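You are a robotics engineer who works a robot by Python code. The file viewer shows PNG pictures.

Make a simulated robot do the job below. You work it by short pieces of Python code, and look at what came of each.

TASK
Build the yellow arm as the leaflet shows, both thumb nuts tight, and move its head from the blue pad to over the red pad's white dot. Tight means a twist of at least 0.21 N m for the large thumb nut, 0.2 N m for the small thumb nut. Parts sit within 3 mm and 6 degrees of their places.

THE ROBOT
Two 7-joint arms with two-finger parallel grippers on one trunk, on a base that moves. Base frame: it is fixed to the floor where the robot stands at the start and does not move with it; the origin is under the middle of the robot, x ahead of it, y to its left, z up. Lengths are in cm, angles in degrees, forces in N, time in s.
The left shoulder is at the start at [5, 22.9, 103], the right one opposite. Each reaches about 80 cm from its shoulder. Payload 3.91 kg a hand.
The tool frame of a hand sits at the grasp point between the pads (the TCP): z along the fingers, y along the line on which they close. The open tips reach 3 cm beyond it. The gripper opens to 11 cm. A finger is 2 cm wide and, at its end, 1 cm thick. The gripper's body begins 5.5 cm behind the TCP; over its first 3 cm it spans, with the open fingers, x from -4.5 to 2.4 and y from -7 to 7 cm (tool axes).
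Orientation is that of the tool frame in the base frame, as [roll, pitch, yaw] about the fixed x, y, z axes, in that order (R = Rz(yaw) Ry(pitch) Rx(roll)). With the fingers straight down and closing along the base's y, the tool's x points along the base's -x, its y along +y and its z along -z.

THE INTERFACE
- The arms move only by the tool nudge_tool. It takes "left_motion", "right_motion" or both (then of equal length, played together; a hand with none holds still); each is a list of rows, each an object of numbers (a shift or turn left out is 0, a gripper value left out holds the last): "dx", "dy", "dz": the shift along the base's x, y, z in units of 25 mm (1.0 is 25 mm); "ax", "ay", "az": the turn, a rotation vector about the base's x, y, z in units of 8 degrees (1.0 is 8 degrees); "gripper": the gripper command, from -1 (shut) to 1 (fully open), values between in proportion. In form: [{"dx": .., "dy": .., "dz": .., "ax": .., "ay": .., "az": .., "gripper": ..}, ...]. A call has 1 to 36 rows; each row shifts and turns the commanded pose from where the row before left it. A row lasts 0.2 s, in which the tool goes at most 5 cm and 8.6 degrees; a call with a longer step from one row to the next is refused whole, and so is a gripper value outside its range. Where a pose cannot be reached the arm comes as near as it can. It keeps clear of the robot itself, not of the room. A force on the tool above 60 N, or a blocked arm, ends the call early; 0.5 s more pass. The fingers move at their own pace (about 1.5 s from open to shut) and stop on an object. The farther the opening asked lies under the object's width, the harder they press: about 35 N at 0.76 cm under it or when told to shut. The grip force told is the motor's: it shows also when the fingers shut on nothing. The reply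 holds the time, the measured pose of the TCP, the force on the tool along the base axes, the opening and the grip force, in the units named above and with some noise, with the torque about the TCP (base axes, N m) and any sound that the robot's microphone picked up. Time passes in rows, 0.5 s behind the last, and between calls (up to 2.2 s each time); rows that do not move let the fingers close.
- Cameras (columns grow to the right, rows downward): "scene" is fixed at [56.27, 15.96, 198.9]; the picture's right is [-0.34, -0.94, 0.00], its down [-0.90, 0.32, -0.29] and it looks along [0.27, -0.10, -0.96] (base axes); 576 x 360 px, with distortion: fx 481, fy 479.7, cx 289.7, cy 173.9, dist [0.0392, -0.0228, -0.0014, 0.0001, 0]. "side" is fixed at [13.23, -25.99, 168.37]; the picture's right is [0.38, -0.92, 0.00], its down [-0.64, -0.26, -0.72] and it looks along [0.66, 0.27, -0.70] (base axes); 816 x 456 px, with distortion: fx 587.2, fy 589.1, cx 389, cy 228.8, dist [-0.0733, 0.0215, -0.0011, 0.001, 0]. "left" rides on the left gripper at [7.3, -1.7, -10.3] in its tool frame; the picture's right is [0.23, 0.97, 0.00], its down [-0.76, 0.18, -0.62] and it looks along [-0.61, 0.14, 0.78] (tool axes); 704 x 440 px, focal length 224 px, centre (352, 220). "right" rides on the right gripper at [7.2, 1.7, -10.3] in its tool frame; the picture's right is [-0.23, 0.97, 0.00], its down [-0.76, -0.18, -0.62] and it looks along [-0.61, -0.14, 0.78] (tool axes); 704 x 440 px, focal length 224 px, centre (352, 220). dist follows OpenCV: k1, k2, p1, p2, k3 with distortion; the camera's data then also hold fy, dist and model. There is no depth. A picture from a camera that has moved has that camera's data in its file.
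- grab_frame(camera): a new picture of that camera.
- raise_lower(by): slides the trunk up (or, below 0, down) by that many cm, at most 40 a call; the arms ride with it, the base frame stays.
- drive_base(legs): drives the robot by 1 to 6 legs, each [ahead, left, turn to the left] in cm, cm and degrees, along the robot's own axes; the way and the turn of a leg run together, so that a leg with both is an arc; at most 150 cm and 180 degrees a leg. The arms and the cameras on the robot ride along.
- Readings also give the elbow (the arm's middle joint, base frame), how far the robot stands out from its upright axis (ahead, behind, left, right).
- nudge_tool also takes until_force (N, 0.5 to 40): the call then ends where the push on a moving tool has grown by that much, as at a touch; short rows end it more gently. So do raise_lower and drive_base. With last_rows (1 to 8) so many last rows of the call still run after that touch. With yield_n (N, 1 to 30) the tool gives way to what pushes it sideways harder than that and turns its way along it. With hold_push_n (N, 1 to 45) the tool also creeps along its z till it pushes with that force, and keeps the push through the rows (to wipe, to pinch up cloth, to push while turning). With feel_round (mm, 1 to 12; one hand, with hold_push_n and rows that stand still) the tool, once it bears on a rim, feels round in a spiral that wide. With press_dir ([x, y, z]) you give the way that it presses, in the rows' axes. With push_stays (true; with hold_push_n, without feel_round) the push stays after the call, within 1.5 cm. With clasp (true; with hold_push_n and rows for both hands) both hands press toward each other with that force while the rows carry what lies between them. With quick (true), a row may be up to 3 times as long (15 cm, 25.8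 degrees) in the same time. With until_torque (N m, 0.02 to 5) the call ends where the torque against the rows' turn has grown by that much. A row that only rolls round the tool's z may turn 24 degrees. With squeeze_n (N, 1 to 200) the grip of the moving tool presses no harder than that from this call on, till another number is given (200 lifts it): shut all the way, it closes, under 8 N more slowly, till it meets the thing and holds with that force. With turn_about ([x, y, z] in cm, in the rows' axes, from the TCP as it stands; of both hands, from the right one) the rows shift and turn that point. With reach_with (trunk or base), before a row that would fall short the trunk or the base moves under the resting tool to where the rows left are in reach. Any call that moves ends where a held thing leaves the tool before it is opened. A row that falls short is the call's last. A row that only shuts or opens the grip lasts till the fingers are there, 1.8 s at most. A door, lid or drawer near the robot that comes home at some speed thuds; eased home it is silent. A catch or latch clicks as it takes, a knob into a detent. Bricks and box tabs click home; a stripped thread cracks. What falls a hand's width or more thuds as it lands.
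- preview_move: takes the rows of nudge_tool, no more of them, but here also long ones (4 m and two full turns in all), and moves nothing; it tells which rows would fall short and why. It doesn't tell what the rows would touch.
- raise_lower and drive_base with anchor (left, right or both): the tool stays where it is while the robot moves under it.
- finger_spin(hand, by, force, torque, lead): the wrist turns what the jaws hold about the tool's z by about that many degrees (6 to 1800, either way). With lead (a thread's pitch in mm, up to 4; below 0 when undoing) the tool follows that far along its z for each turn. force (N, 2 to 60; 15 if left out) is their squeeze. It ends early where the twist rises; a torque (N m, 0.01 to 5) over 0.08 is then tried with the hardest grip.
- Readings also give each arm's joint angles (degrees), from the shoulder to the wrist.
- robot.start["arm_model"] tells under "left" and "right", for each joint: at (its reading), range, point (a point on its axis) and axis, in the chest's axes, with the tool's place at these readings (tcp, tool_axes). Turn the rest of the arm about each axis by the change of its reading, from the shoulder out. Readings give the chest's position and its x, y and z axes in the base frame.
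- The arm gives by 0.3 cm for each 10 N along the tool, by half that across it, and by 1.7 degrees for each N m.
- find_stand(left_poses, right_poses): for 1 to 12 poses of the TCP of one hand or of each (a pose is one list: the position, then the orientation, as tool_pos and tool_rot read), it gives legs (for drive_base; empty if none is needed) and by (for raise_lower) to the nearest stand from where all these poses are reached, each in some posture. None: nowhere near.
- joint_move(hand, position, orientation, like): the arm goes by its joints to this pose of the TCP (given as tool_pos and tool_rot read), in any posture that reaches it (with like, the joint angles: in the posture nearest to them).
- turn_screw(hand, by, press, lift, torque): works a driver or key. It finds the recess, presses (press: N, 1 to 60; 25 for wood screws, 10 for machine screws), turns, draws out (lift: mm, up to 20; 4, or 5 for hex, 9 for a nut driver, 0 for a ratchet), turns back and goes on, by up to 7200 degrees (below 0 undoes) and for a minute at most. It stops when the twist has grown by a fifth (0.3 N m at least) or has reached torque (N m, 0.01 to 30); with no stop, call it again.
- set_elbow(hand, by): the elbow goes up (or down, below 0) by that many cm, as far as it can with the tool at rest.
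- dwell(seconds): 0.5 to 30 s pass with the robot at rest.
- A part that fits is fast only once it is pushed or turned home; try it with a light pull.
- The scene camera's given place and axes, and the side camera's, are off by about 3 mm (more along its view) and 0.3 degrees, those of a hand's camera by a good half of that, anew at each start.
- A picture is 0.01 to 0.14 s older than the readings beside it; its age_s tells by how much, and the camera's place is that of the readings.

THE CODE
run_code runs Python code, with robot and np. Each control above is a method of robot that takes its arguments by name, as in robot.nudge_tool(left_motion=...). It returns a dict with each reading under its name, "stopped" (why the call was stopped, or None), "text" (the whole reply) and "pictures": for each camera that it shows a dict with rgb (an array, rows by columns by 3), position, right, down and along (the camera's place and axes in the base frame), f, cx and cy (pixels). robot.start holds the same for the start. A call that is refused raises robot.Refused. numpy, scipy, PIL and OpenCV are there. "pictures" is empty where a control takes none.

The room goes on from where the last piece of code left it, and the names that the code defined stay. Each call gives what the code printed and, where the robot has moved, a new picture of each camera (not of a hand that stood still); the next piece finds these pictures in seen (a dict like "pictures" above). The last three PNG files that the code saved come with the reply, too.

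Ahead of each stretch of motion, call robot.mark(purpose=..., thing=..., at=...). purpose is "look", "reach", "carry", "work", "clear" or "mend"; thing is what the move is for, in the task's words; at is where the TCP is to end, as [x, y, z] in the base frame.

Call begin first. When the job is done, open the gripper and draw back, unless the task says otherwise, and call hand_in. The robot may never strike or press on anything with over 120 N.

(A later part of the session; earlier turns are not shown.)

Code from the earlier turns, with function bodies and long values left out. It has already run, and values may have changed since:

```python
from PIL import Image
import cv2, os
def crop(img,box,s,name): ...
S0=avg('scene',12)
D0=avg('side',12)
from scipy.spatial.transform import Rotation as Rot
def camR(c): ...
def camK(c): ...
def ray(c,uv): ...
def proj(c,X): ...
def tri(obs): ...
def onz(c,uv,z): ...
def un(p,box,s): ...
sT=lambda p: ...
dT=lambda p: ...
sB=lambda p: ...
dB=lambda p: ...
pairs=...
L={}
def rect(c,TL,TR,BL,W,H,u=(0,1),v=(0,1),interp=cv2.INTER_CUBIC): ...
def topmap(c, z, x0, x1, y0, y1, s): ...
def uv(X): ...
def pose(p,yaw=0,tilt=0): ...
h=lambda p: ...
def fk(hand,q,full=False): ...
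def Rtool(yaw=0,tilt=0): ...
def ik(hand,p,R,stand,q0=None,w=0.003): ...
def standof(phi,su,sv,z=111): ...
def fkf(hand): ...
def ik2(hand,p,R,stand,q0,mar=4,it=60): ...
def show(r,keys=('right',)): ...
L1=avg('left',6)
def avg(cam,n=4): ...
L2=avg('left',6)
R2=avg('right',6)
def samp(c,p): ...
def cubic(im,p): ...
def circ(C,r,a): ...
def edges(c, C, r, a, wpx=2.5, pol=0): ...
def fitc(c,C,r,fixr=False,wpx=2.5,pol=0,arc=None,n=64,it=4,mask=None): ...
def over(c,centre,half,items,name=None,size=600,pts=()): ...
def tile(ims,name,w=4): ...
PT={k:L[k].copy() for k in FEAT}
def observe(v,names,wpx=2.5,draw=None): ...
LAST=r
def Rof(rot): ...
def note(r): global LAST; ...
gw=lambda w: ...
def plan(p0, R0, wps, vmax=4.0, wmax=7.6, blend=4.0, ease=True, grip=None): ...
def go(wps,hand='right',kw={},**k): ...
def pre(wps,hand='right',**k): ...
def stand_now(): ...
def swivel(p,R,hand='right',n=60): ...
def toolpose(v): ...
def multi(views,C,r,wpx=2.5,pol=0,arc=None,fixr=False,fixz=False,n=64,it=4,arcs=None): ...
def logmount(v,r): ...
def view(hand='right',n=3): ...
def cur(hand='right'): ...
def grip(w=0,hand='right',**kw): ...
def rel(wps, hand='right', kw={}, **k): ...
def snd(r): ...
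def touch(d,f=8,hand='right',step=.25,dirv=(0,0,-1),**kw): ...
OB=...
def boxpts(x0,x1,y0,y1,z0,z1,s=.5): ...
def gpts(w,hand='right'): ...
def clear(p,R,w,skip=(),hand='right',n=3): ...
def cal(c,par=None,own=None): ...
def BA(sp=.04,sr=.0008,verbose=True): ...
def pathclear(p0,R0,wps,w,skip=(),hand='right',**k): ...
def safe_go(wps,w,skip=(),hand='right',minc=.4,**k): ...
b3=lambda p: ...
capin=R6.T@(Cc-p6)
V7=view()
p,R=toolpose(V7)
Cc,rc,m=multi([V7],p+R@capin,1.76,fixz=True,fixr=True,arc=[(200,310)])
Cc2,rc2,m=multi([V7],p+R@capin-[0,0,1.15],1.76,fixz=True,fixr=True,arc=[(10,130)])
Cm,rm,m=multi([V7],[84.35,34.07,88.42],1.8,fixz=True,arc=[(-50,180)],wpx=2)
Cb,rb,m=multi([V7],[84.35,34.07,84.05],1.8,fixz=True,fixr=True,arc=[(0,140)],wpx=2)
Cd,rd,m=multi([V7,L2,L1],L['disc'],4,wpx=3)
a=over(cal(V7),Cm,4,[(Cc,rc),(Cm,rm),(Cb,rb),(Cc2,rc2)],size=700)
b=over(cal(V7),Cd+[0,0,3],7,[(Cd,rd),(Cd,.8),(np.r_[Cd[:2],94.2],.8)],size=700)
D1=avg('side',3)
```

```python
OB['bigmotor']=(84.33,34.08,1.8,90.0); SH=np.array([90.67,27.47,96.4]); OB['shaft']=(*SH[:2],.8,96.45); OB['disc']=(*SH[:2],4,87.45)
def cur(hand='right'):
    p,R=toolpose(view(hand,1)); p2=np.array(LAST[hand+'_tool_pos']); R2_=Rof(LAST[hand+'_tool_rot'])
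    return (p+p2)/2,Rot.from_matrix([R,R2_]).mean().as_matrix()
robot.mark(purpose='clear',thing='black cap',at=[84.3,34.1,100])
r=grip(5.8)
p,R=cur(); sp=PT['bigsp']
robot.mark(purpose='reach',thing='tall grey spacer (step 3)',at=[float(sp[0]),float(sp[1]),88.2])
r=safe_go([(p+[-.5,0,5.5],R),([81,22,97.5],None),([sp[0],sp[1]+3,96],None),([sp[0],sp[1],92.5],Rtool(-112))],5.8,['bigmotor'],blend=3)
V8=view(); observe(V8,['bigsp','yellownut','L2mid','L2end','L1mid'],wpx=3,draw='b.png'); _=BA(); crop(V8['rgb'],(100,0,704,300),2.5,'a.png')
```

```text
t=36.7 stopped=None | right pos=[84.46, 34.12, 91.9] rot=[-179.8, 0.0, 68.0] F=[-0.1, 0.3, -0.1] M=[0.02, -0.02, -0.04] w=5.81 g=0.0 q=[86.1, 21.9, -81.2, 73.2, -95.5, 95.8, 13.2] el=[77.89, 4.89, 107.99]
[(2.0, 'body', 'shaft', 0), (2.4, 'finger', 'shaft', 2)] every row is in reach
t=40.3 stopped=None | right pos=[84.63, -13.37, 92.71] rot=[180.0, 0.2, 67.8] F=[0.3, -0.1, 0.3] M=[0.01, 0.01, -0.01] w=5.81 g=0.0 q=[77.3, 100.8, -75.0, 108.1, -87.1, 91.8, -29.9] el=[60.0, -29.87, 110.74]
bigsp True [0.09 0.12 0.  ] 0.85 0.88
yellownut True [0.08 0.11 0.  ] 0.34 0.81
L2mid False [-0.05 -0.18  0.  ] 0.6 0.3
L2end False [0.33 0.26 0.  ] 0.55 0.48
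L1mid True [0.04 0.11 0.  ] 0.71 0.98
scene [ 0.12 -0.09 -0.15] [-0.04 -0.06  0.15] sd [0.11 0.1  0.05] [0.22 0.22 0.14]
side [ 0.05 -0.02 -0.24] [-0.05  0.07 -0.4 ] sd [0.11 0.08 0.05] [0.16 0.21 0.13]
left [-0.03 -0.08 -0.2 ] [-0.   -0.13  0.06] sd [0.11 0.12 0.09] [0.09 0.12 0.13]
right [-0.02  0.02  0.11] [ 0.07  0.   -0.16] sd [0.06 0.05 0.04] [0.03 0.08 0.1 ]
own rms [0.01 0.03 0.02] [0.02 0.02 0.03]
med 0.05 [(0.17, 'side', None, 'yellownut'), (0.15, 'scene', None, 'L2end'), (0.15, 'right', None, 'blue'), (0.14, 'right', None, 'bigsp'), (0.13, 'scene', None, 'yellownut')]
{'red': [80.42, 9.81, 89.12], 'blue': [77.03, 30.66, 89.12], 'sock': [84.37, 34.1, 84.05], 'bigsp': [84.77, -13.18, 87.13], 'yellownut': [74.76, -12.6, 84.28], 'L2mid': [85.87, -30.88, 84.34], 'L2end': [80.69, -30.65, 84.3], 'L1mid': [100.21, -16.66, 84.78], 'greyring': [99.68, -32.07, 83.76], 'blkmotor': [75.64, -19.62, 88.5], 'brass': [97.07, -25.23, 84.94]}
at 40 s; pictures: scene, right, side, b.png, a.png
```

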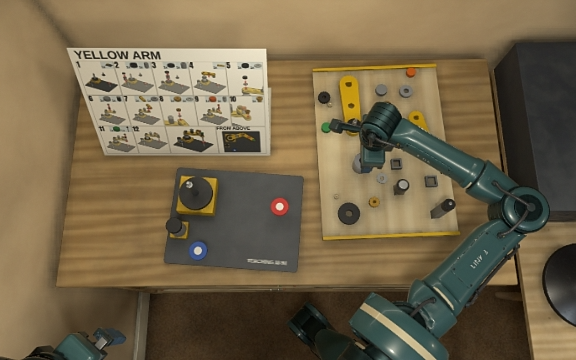

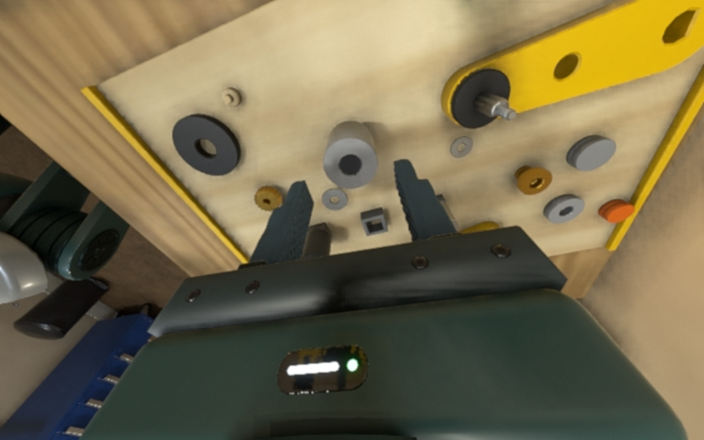

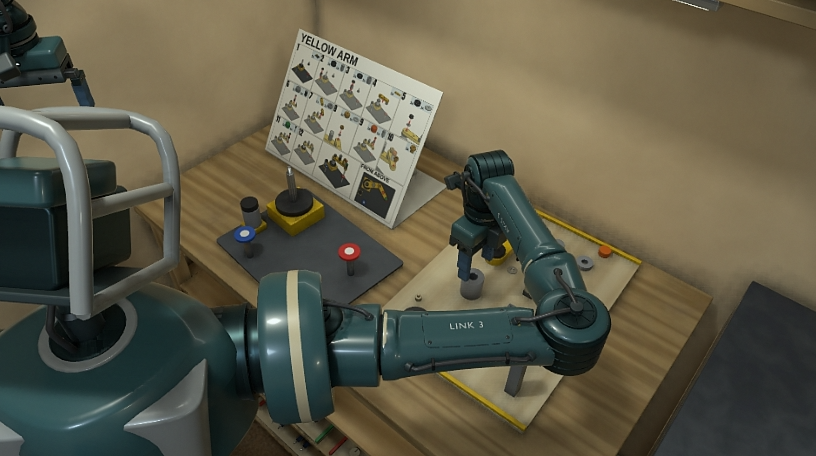

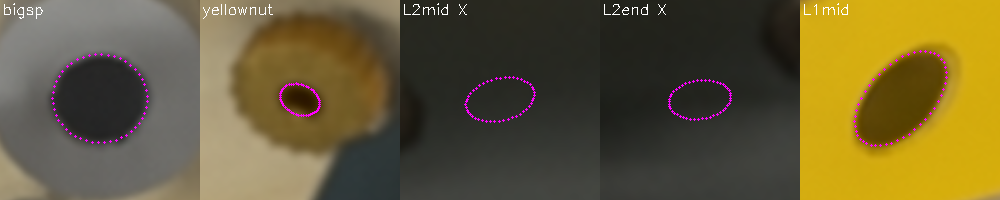

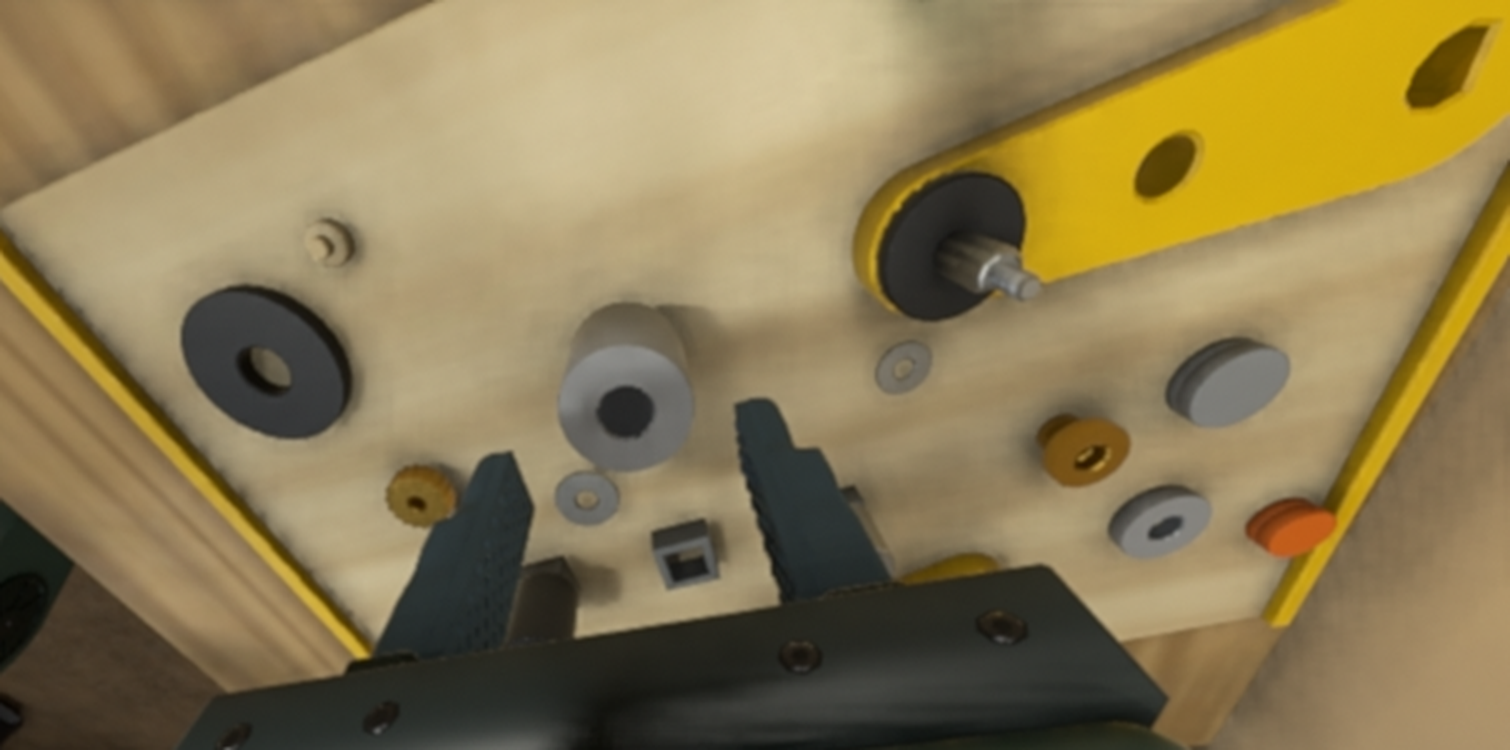

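```python
def raw(v):
    q=dict(v); q['own']=np.zeros(6); return q
def zfix(v):
    # shift the view in z so that its pose is the mean of the camera's and the reading's
    q=raw(v); p,R=toolpose(q); dz=(LAST[v['cam']+'_tool_pos'][2]-p[2])/2; q['position']=np.array(q['position'])+[0,0,dz]; return q
v=zfix(V8); p,R=toolpose(v); C,r_,m=multi([v],PT['bigsp'],2.15,fixz=True,wpx=3); Ch,rh,m2=multi([v],PT['bigsp'],.85,fixz=True); print(p,C,r_,m,Ch,rh)
d=np.r_[((C+Ch)/2-p)[:2],88.2-p[2]]; print(d)
r=rel([d],vmax=2.5); r=grip(0)
v=zfix(view()); p,R=toolpose(v); Ch,rh,m=multi([v],PT['bigsp'],.85,fixz=True); C,r_,m=multi([v],PT['bigsp'],r_,fixz=True); spin=R.T@(Ch-p); print(spin,R.T@(C-p),r_)
assert 3.9<r['right_width']<4.5
del OB['bigsp']
robot.mark(purpose='carry',thing='tall grey spacer onto the base shaft',at=[90.7,27.5,92.7])
p,R=cur(); tx=Rtool(-112)[:,0]
r=safe_go([(p+[0,1,9],R),([86,10,102],None),(np.r_[SH[:2],103.5]-2.2*tx,Rtool(-112))],4.3)
V9=view(); crop(V9['rgb'],(200,30,500,270),4,'b.png')
```

```text
[ 84.79 -13.26  92.69] [ 84.79 -13.15  87.13] 2.068686967641131 0.06504865347618263 [ 84.8  -13.13  87.13] 0.8522783584975595
[ 0.01  0.12 -4.49]
t=41.6 stopped=None | right pos=[84.42, -13.0, 88.09] rot=[180.0, 0.3, 67.9] F=[-0.5, 0.4, 0.3] M=[0.04, 0.03, 0.03] w=5.81 g=0.0 q=[73.1, 100.3, -81.0, 108.5, -89.7, 82.0, -29.1] el=[60.41, -30.08, 111.28]
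t=42.7 stopped=None | right pos=[84.41, -13.01, 88.09] rot=[180.0, 0.3, 67.8] F=[0.1, 0.4, 0.1] M=[0.02, 0.02, 0.02] w=4.09 g=34.2 q=[73.1, 100.3, -81.0, 108.6, -89.7, 82.0, -29.1] el=[60.41, -30.08, 111.28]
[-0.05  0.02  0.9 ] [-0.07  0.01  0.9 ] 2.0678286624836497
[(4.4, 'finger', 'shaft', 13), (4.4, 'finger', 'shaft', 13)] every row is in reach
t=46.0 stopped=None | right pos=[89.96, 25.4, 103.2] rot=[179.8, 0.2, 68.0] F=[0.2, -0.3, -0.7] M=[-0.01, -0.02, -0.01] w=4.09 g=35.0 q=[98.3, 32.6, -80.6, 71.5, -87.8, 105.5, 2.2] el=[78.41, -1.1, 114.43]
at 46 s; pictures: scene, right, side, b.png
```

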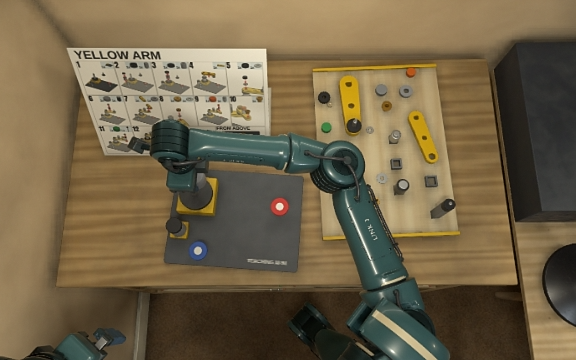

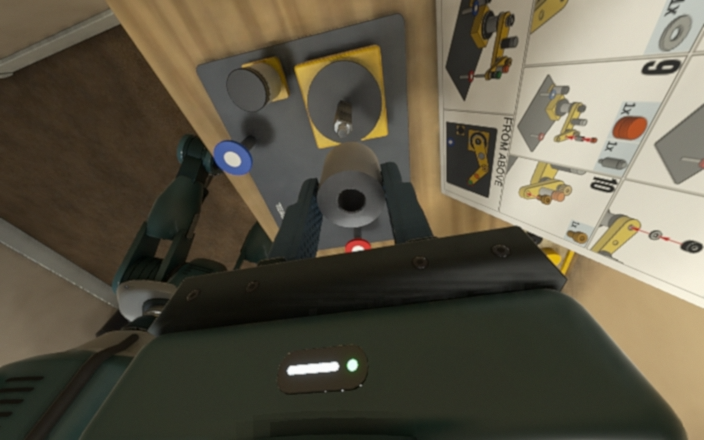

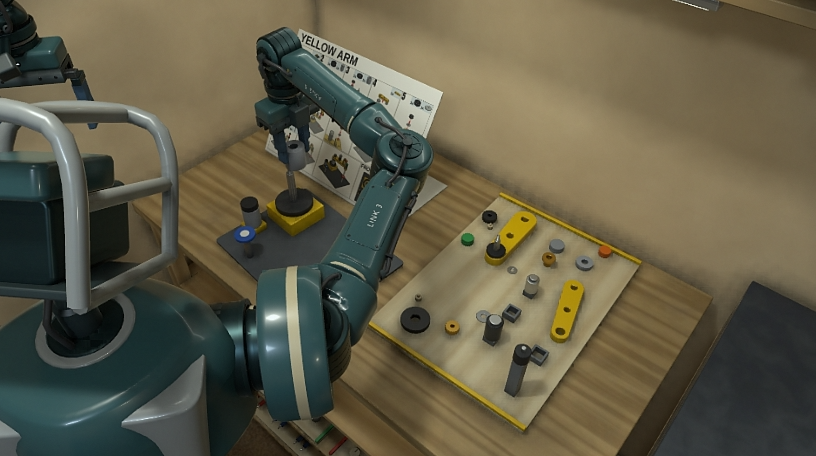

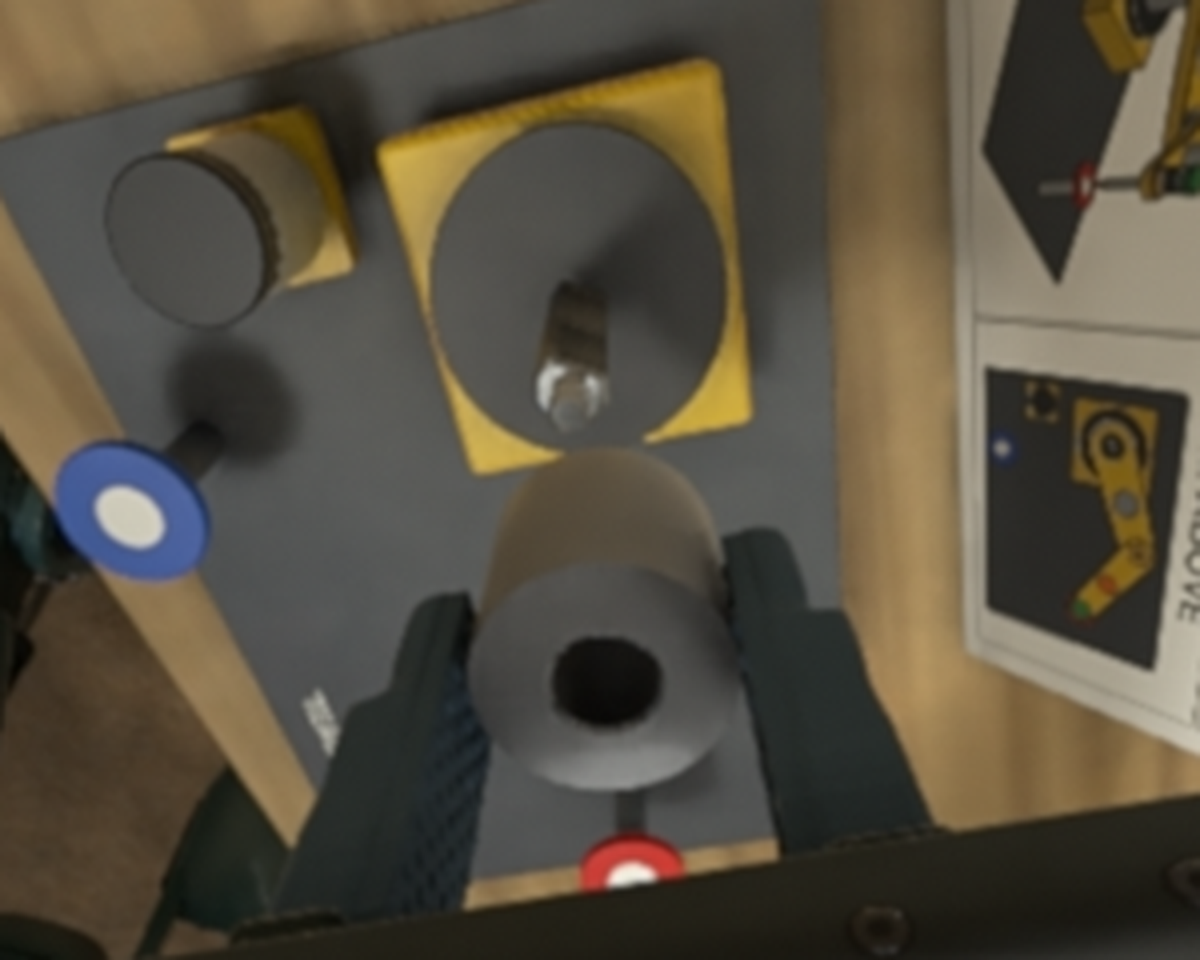

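```python
observe(V9,['blue'],wpx=3)
v=zfix(V9); p,R=toolpose(v); print(p)
Cd,rd,m=multi([v],[90.67,27.47,87.45],4,fixz=True,wpx=3); print('disc',Cd,rd,m)
print('disc multi',multi([V9,V7,L2],[90.67,27.47,87.45],4,wpx=3))
Ch,rh,m=multi([v],p+R@spin,.85,fixz=True); print('hole',Ch,rh,R.T@(Ch-p))
Cb,rb,m=multi([v],p+R@(spin+[0,0,4.27]),2.07,fixz=True,fixr=True,arc=[(10,130)]); print('bottom',Cb,rb,R.T@(Cb-p))
ax=np.array([[Cd[0],Cd[1],z] for z in (87.45,94,94.5,95,96,96.5)])
tile([over(cal(x),np.r_[Cd[:2],94.5],2.6,[ax],size=520) for x in (v,V7,L2,L1,S0,D0)],'a.png',3)
```

```text
[ 89.95  25.28 103.24]
disc [90.61 27.35 87.45] 3.9767965633514373 0.12489672761375462
disc multi (array([90.67, 27.44, 87.46]), np.float64(3.992319012152957), 0.20594553786721406)
hole [ 89.98  25.2  102.34] 0.8316270685681092 [-0.06  0.05  0.9 ]
bottom [89.99 25.22 98.07] 2.0700022927075254 [-0.02  0.04  5.17]
at 46 s; pictures: a.png
```

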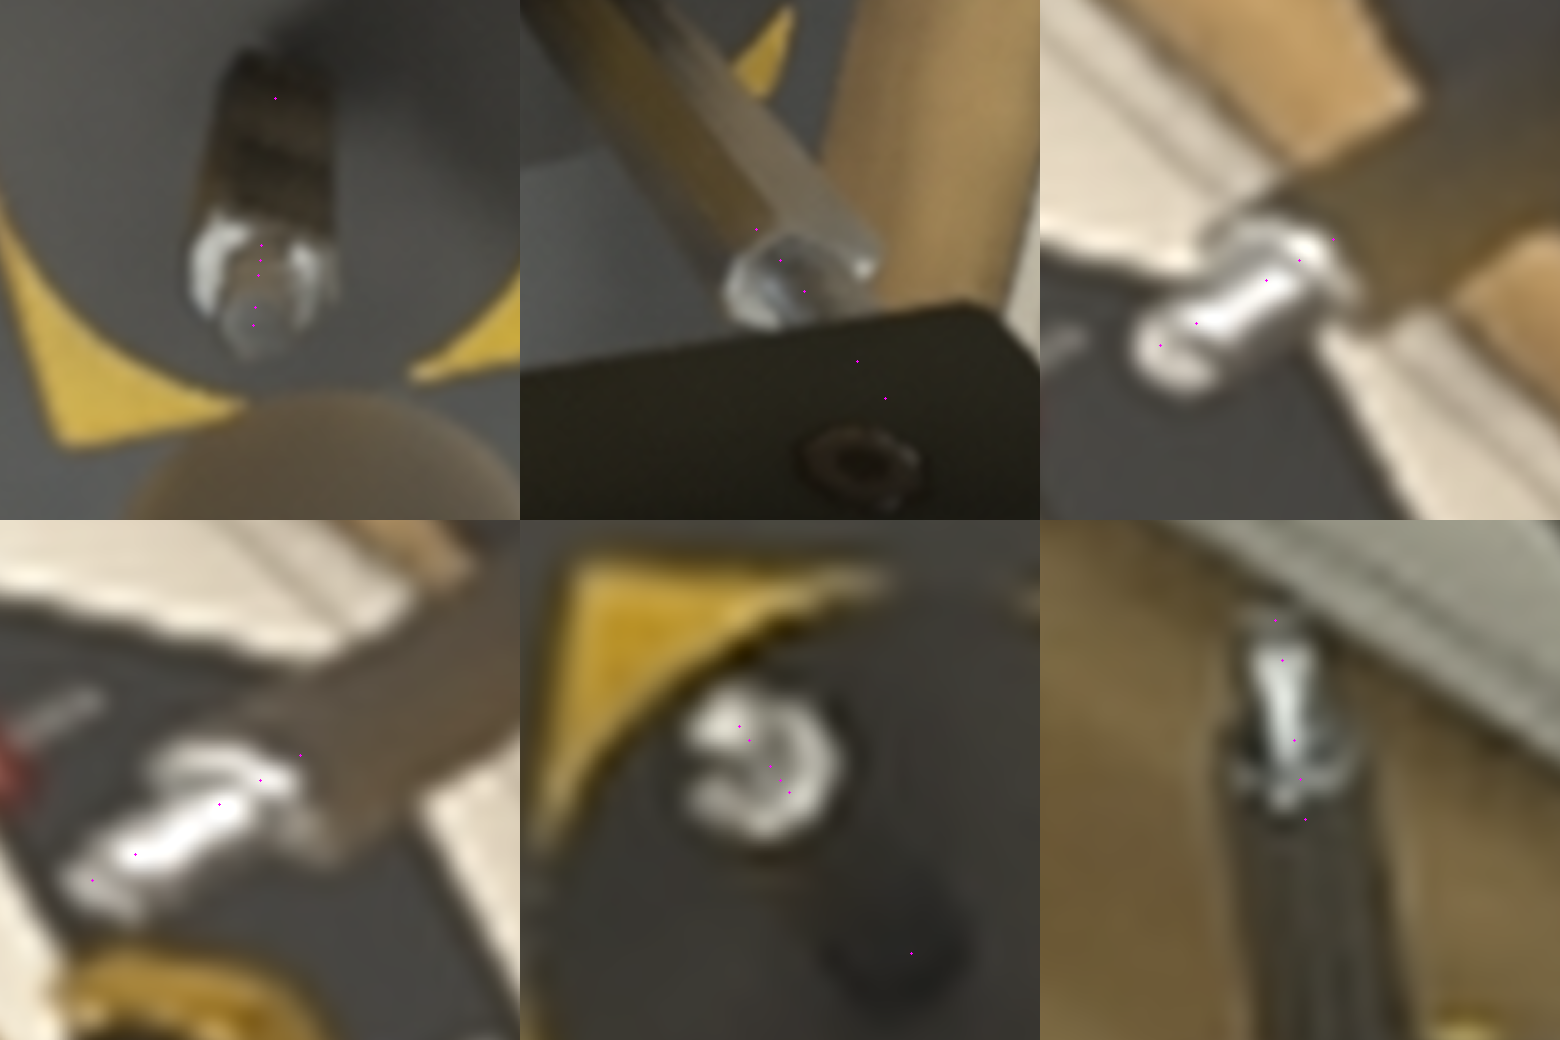

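```python
r=rel([[.62,2.14,-.5],[.62,2.14,-1.6]],vmax=2,blend=.5)
r=touch(9.8,8,step=.5)
print(cur()[0])
```

```text
t=47.1 stopped=None | right pos=[90.52, 27.56, 101.87] rot=[179.8, 0.2, 68.0] F=[0.4, 0.4, -0.2] M=[0.02, 0.0, -0.04] w=4.09 g=34.8 q=[97.1, 28.8, -81.4, 66.9, -89.1, 103.7, 1.1] el=[78.32, 1.07, 113.98]
t=51.9 stopped=stopped in row 20 (right hand): the force on the tool changed by as much as was asked; the commanded pose now lies on the row's line, as far along as the tool got | right pos=[90.48, 27.68, 92.85] rot=[179.8, 0.1, 68.0] F=[-0.7, -0.4, 0.3] M=[0.01, -0.01, 0.01] w=4.09 g=35.1 q=[88.6, 30.7, -83.9, 70.7, -93.1, 94.8, 2.2] el=[78.69, 0.17, 109.7]
   >> stopped in row 20 (right hand): the force on the tool changed by as much as was asked; the commanded pose now lies on the row's line, as far along as the tool got
[90.45 27.6  92.82]
at 52 s; pictures: scene, right, side
```

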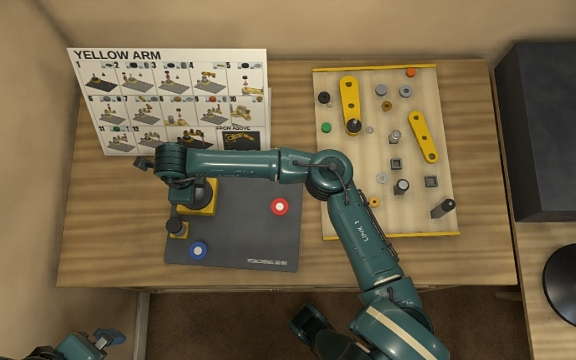

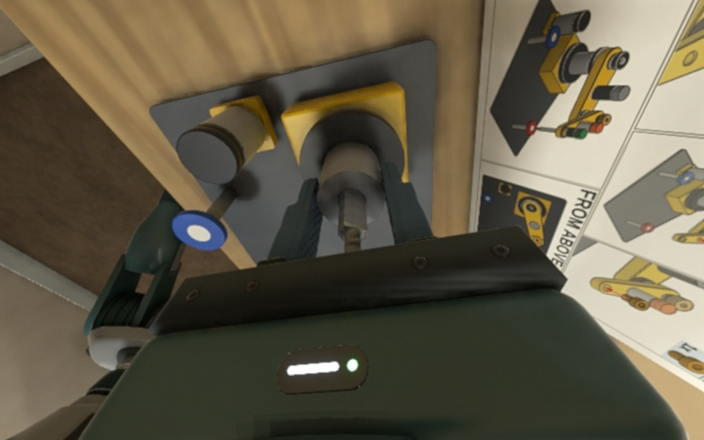

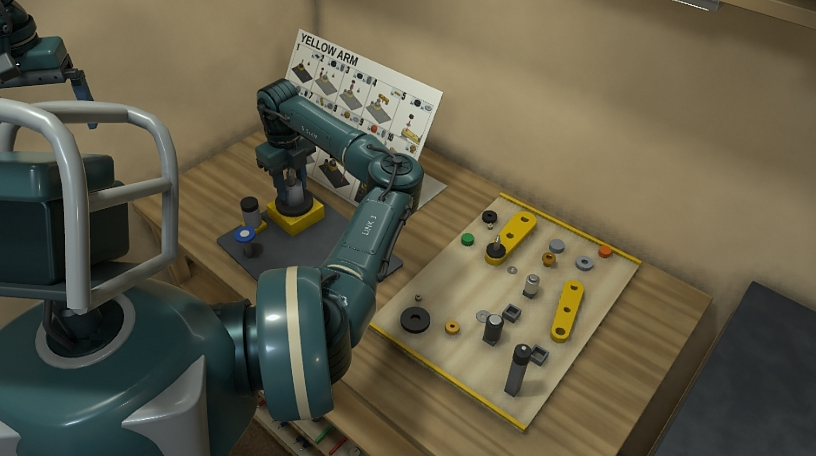

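```python
V10=view(n=8); observe(V10,['blue'],wpx=3)
crop(V10['rgb'],(312,160,392,260),10,'a.png')
a=rect(cal(V10),L['leafTL'],L['leafTR'],L['leafBL'],1600,1050,u=(.35,1),v=(.4,1),interp=cv2.INTER_LANCZOS4); Image.fromarray(a).save('b.png')
```

```text
at 52 s; pictures: a.png, b.png
```

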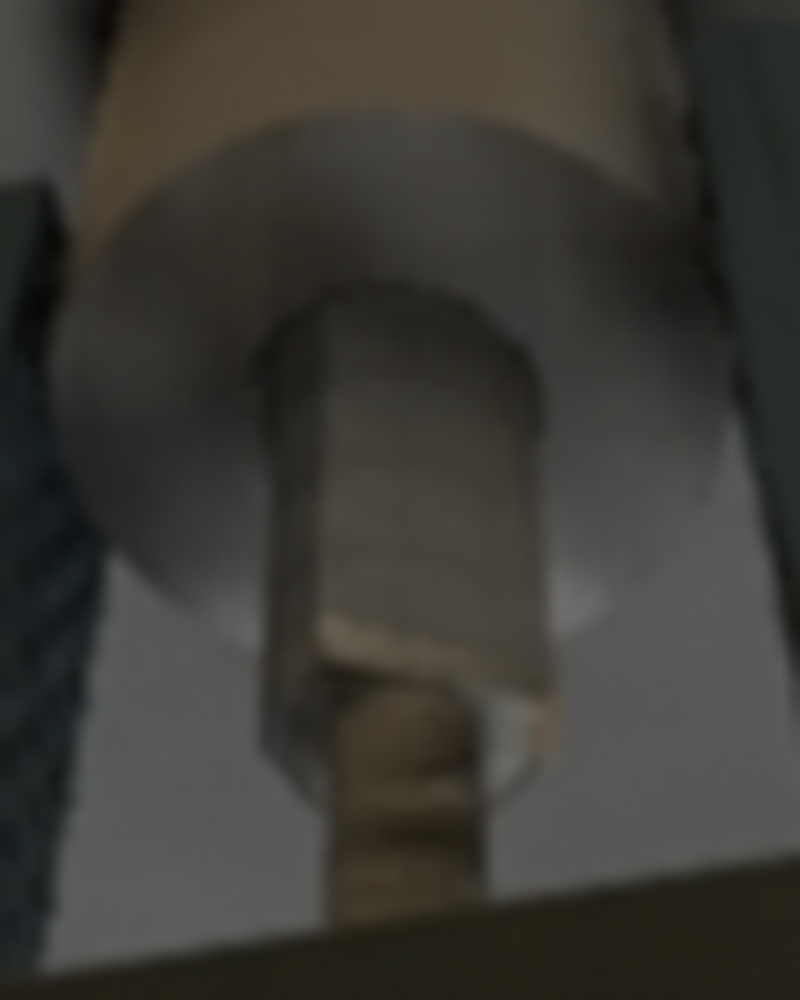

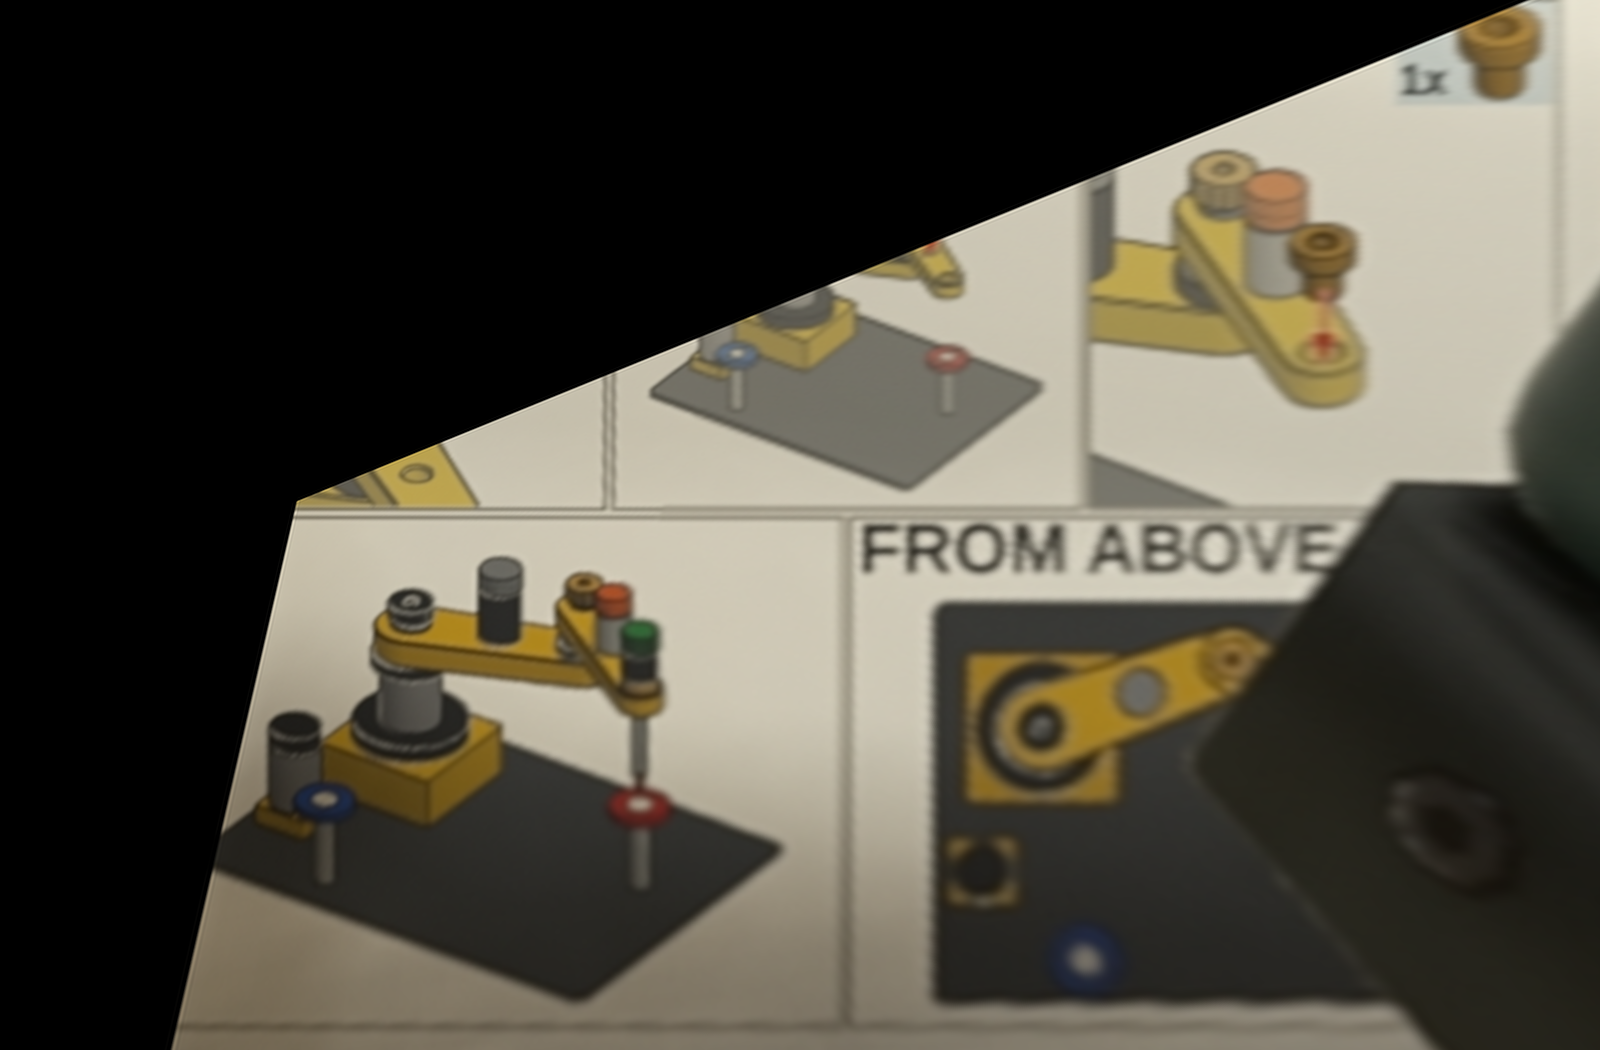

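```python
c10=cal(V10); b10=lambda p:un(p,(312,160),10)
for z in (94.5,94.8):
    A=onz(c10,b10((322,660)),z); B=onz(c10,b10((535,718)),z); A2=onz(c10,b10((322,615)),z-.25); B2=onz(c10,b10((548,690)),z-.25)
    print(z,A,B,np.degrees(np.arctan2(*(B-A)[1::-1]))+90,np.degrees(np.arctan2(*(B2-A2)[1::-1]))+90,np.linalg.norm(B-A))
def topv(v,C,half,size=600,gain=1):
    c_=cal(v); g=np.linspace(half,-half,size); yy,xx=np.meshgrid(C[1]+g,C[0]+g); X=np.stack([xx,yy,np.full_like(xx,C[2])],-1)
    p=proj(c_,X.reshape(-1,3)).reshape(size,size,2).astype(np.float32); im=cv2.remap(v.get('f32',v['rgb']),p[...,0],p[...,1],cv2.INTER_LANCZOS4)
    return np.clip(im*gain,0,255).astype(np.uint8)
ims=[topv(V10,[90.67,27.45,94.7],1.5,500,2),topv(V9,[90.67,27.45,94.7],1.5,500,1.3),topv(V7,[90.67,27.45,94.7],1.5,500,1.3),topv(V8,np.r_[L['L1hole'][:2],84.78],1.5,500),topv(V8,np.r_[L['L1disc'][:2],87.7],1.5,500),topv(V8,np.r_[L['L1disc'][:2],85.6],2.5,500,1.3)]
tile(ims,'a.png',3)
crop(V8['rgb'],(450,70,530,140),14,'b.png')
```

```text
94.5 [90.24 27.83 94.5 ] [90.92 26.87 94.5 ] 35.15383790627291 31.584577073460665 1.1729830721591419
94.8 [90.4  28.03 94.8 ] [91.05 27.1  94.8 ] 35.15383790627287 31.58457707346099 1.132850041321245
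at 52 s; pictures: a.png, b.png
```

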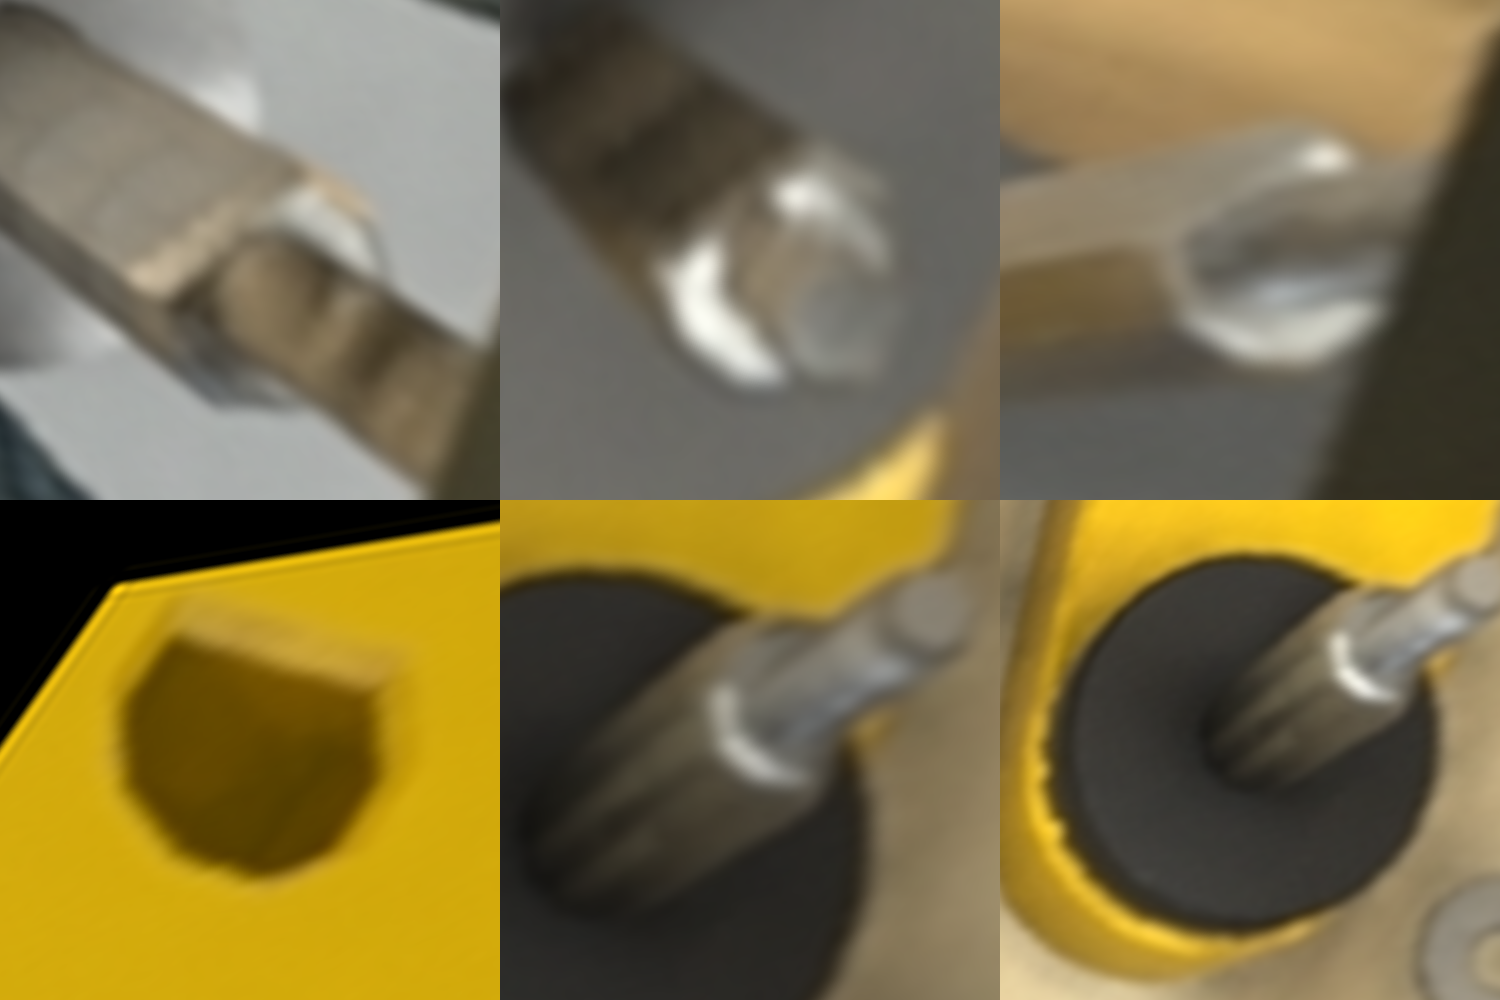

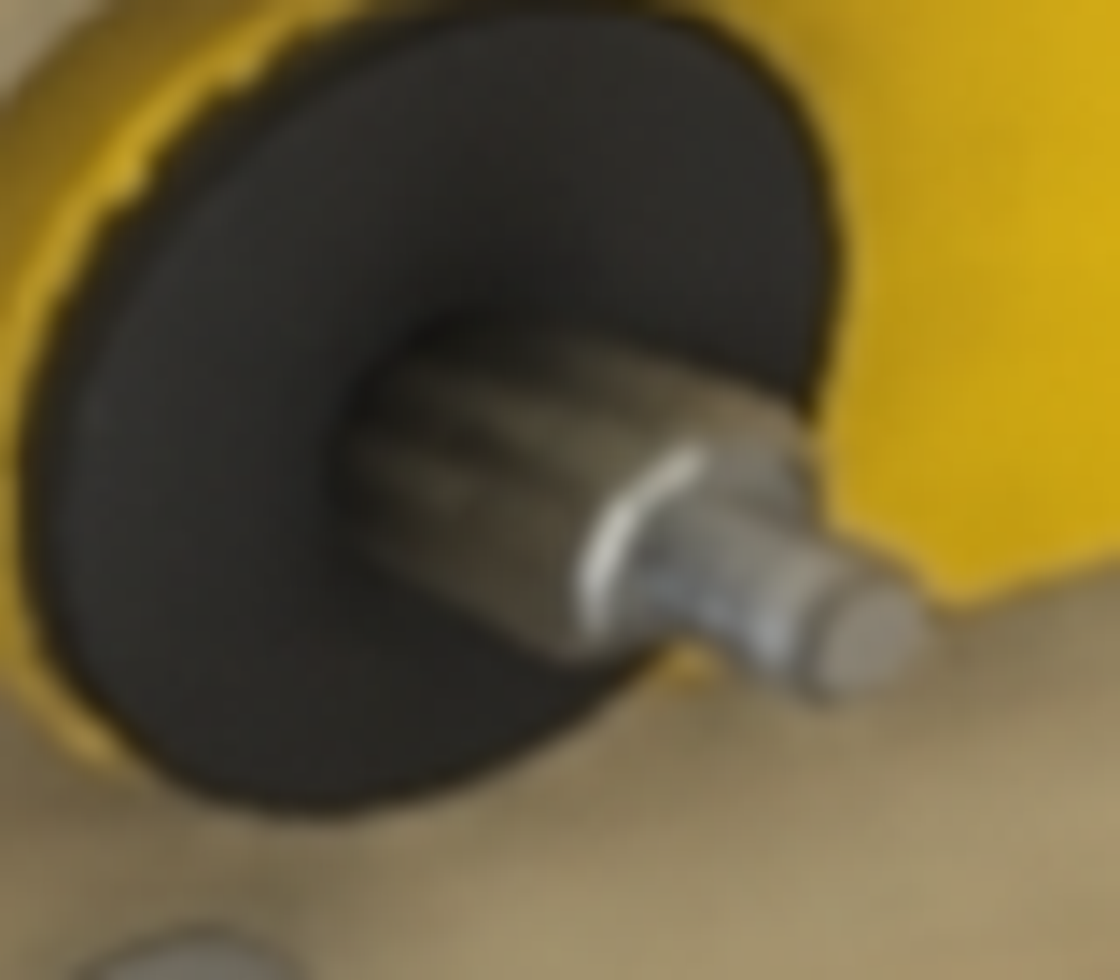

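```python
for k,(a,b) in pairs.items(): L[k]=tri([(cal(S0),a),(cal(D0),b)])[0]
br,rr,m=multi([V8,R2,S0],L['blackring'],2.65,wpx=3,arcs=[[(100,290)],[(-140,40)],[(-100,60)]]); print(br,rr,m,L['blackring'])
for yaw in (-70,-85,-100,-112,-125,-140): print(yaw,clear(np.r_[br[:2],86.05],Rtool(yaw),6.6,['blackring'],n=2))
OB['spacer']=(*SH[:2],2.1,91.8)
robot.mark(purpose='clear',thing='tall grey spacer',at=[90.6,27.5,101])
r=grip(6.6); p,R=cur()
robot.mark(purpose='reach',thing='black ring (step 3)',at=[float(br[0]),float(br[1]),86.05])
r=safe_go([(p+[0,0,9.5],R),([84,15,101],None),([br[0]+.5,br[1]+2,95],Rtool(-125)),([br[0],br[1],91],None)],6.6,[],blend=3)
V11=view(); crop(V11['rgb'],(100,0,704,300),2.5,'a.png')
```

```text
[74.25 -5.82 83.67] 2.6748115360654188 0.09513782768623583 [74.31 -5.81 83.7 ]
-70 [(0.3, 'finger', 'peg1'), (1.2, 'finger', 'rimf44')]
-85 [(0.3, 'finger', 'peg1'), (0.9, 'finger', 'rimf46')]
-100 [(0.6, 'finger', 'peg1'), (0.8, 'finger', 'rimf48')]
-112 [(0.9, 'finger', 'rimf46'), (0.9, 'finger', 'rimf47')]
-125 [(0.8, 'finger', 'rimf48'), (0.9, 'finger', 'rimf47')]
-140 [(1.0, 'finger', 'rimf50'), (1.1, 'finger', 'rimf51')]
t=52.6 stopped=None | right pos=[90.49, 27.67, 92.84] rot=[179.8, 0.2, 68.0] F=[-1.3, -0.3, 0.0] M=[-0.06, 0.01, -0.03] w=6.56 g=0.1 q=[88.6, 30.7, -83.9, 70.7, -93.1, 94.8, 2.2] el=[78.69, 0.17, 109.7]
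[(1.0, 'finger', 'spacer', 0), (1.0, 'finger', 'spacer', 0)] every row is in reach
t=55.8 stopped=None | right pos=[74.34, -6.21, 90.95] rot=[-179.7, -0.5, 55.2] F=[-0.1, -0.1, -0.2] M=[0.0, -0.01, 0.01] w=6.56 g=0.1 q=[82.2, 105.6, -83.1, 134.6, -88.8, 87.7, 4.3] el=[57.37, -30.85, 111.03]
at 56 s; pictures: scene, right, side, a.png
```

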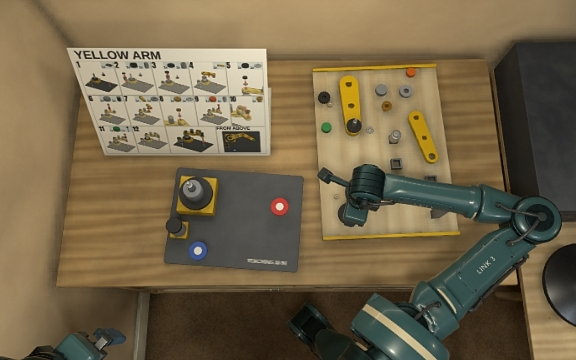

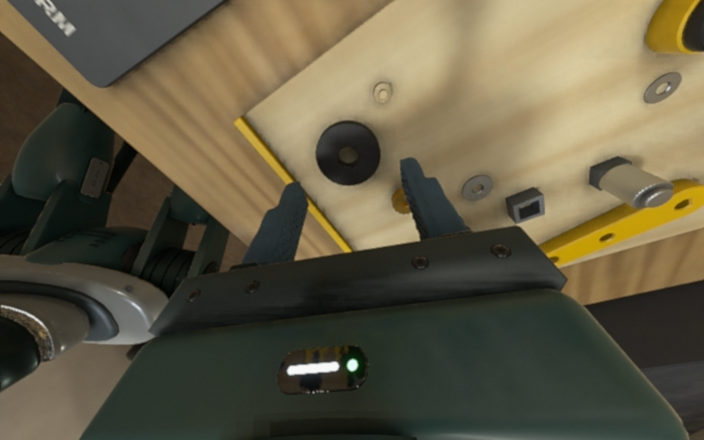

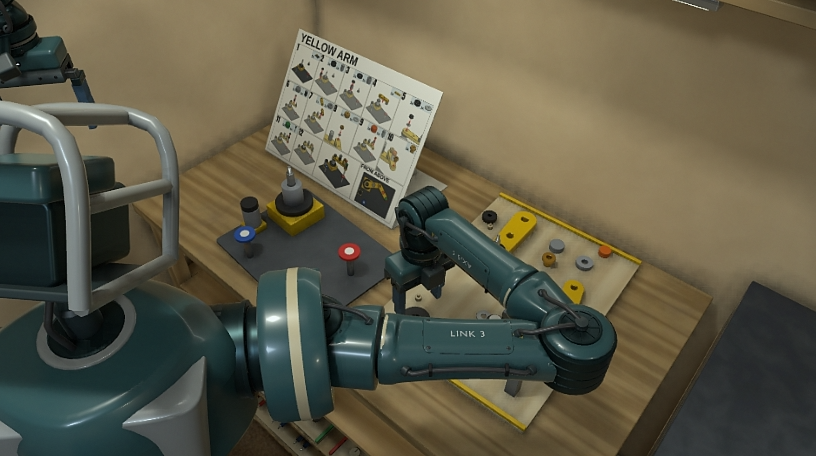

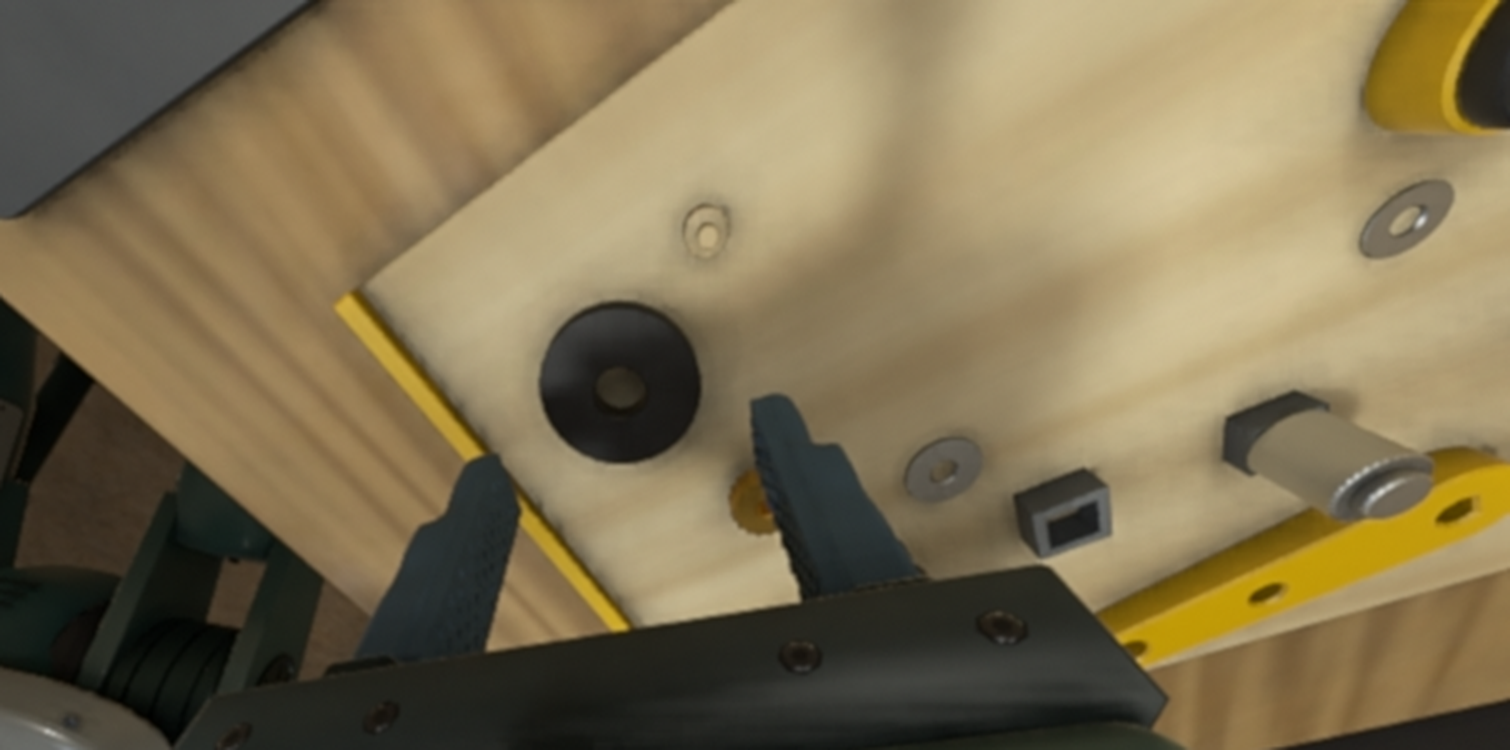

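```python
def fine(shifts,Rt=None,hand='right',kw={},**k):
    p,R=cur(hand); shifts=np.atleast_2d(np.array(shifts,float))
    w=[(p+s,(Rt if i==0 else None)) for i,s in enumerate(shifts)]
    rows=plan(p,R,w,**{'vmax':2.5,**k}); r=note(robot.nudge_tool(**{hand+'_motion':rows},**kw)); show(r,(hand,)); snd(r); return r
v=zfix(V11); p,R=toolpose(v); C,r_,m=multi([v],br,2.68,fixz=True,wpx=4,arc=[(140,340)],fixr=True); print(p,C,r_,m)
r=fine([np.r_[(C-p)[:2],86.05-p[2]]],Rtool(-125)); r=grip(0)
v=zfix(view()); p,R=toolpose(v); C,r_,m=multi([v],br,2.68,fixz=True,fixr=True,wpx=3,arc=[(175,295)]); rin=R.T@(C-p); print(rin,m)
C2,r2,m=multi([v],np.r_[br[:2],82.86],2.68,fixz=True,fixr=True,wpx=3,arc=[(-5,115)]); print(R.T@(C2-p),m)
over(cal(v),C,4,[(C,r_),(C2,r2),(C,.85)],'a.png')
assert 5.0<r['right_width']<5.6
del OB['blackring']
robot.mark(purpose='carry',thing='black ring onto the base shaft',at=[90.7,27.5,94.9])
p,R=cur(); tx=Rtool(-125)[:,0]
r=safe_go([(p+[0,1,7],R),([85,15,100.5],None),(np.r_[SH[:2],101.5]-2.6*tx,Rtool(-125))],5.3)
V12=view(); crop(V12['rgb'],(200,30,500,270),4,'b.png')
```

```text
[74.33 -6.1  90.94] [74.22 -5.84 83.67] 2.679984878342124 0.09034927780323826
t=57.0 stopped=None | right pos=[74.29, -5.69, 86.12] rot=[179.6, 0.3, 54.8] F=[-0.2, 0.1, 0.3] M=[0.0, -0.01, 0.01] w=6.56 g=0.2 q=[76.5, 103.2, -89.3, 134.3, -96.9, 79.2, 7.5] el=[58.93, -30.5, 111.21]
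t=58.1 stopped=None | right pos=[74.27, -5.7, 86.12] rot=[179.6, 0.2, 54.8] F=[0.8, -0.2, -0.3] M=[0.02, -0.01, -0.02] w=5.23 g=34.4 q=[76.5, 103.3, -89.3, 134.4, -96.9, 79.2, 7.5] el=[58.66, -30.69, 111.23]
[-0.17 -0.    2.4 ] 0.03961447366225026
[-0.17  0.    3.21] 0.04824139591549512
[(1.5, 'finger', 'rimf48', 0), (2.1, 'finger', 'rimf48', 0)] every row is in reach
t=60.9 stopped=None | right pos=[89.07, 25.38, 101.5] rot=[179.9, 0.1, 55.2] F=[0.3, 0.8, -0.6] M=[-0.02, 0.02, 0.01] w=5.23 g=34.7 q=[94.6, 33.9, -79.0, 75.6, -89.7, 104.2, 17.3] el=[78.34, -1.79, 112.95]
at 61 s; pictures: scene, right, side, a.png, b.png
```

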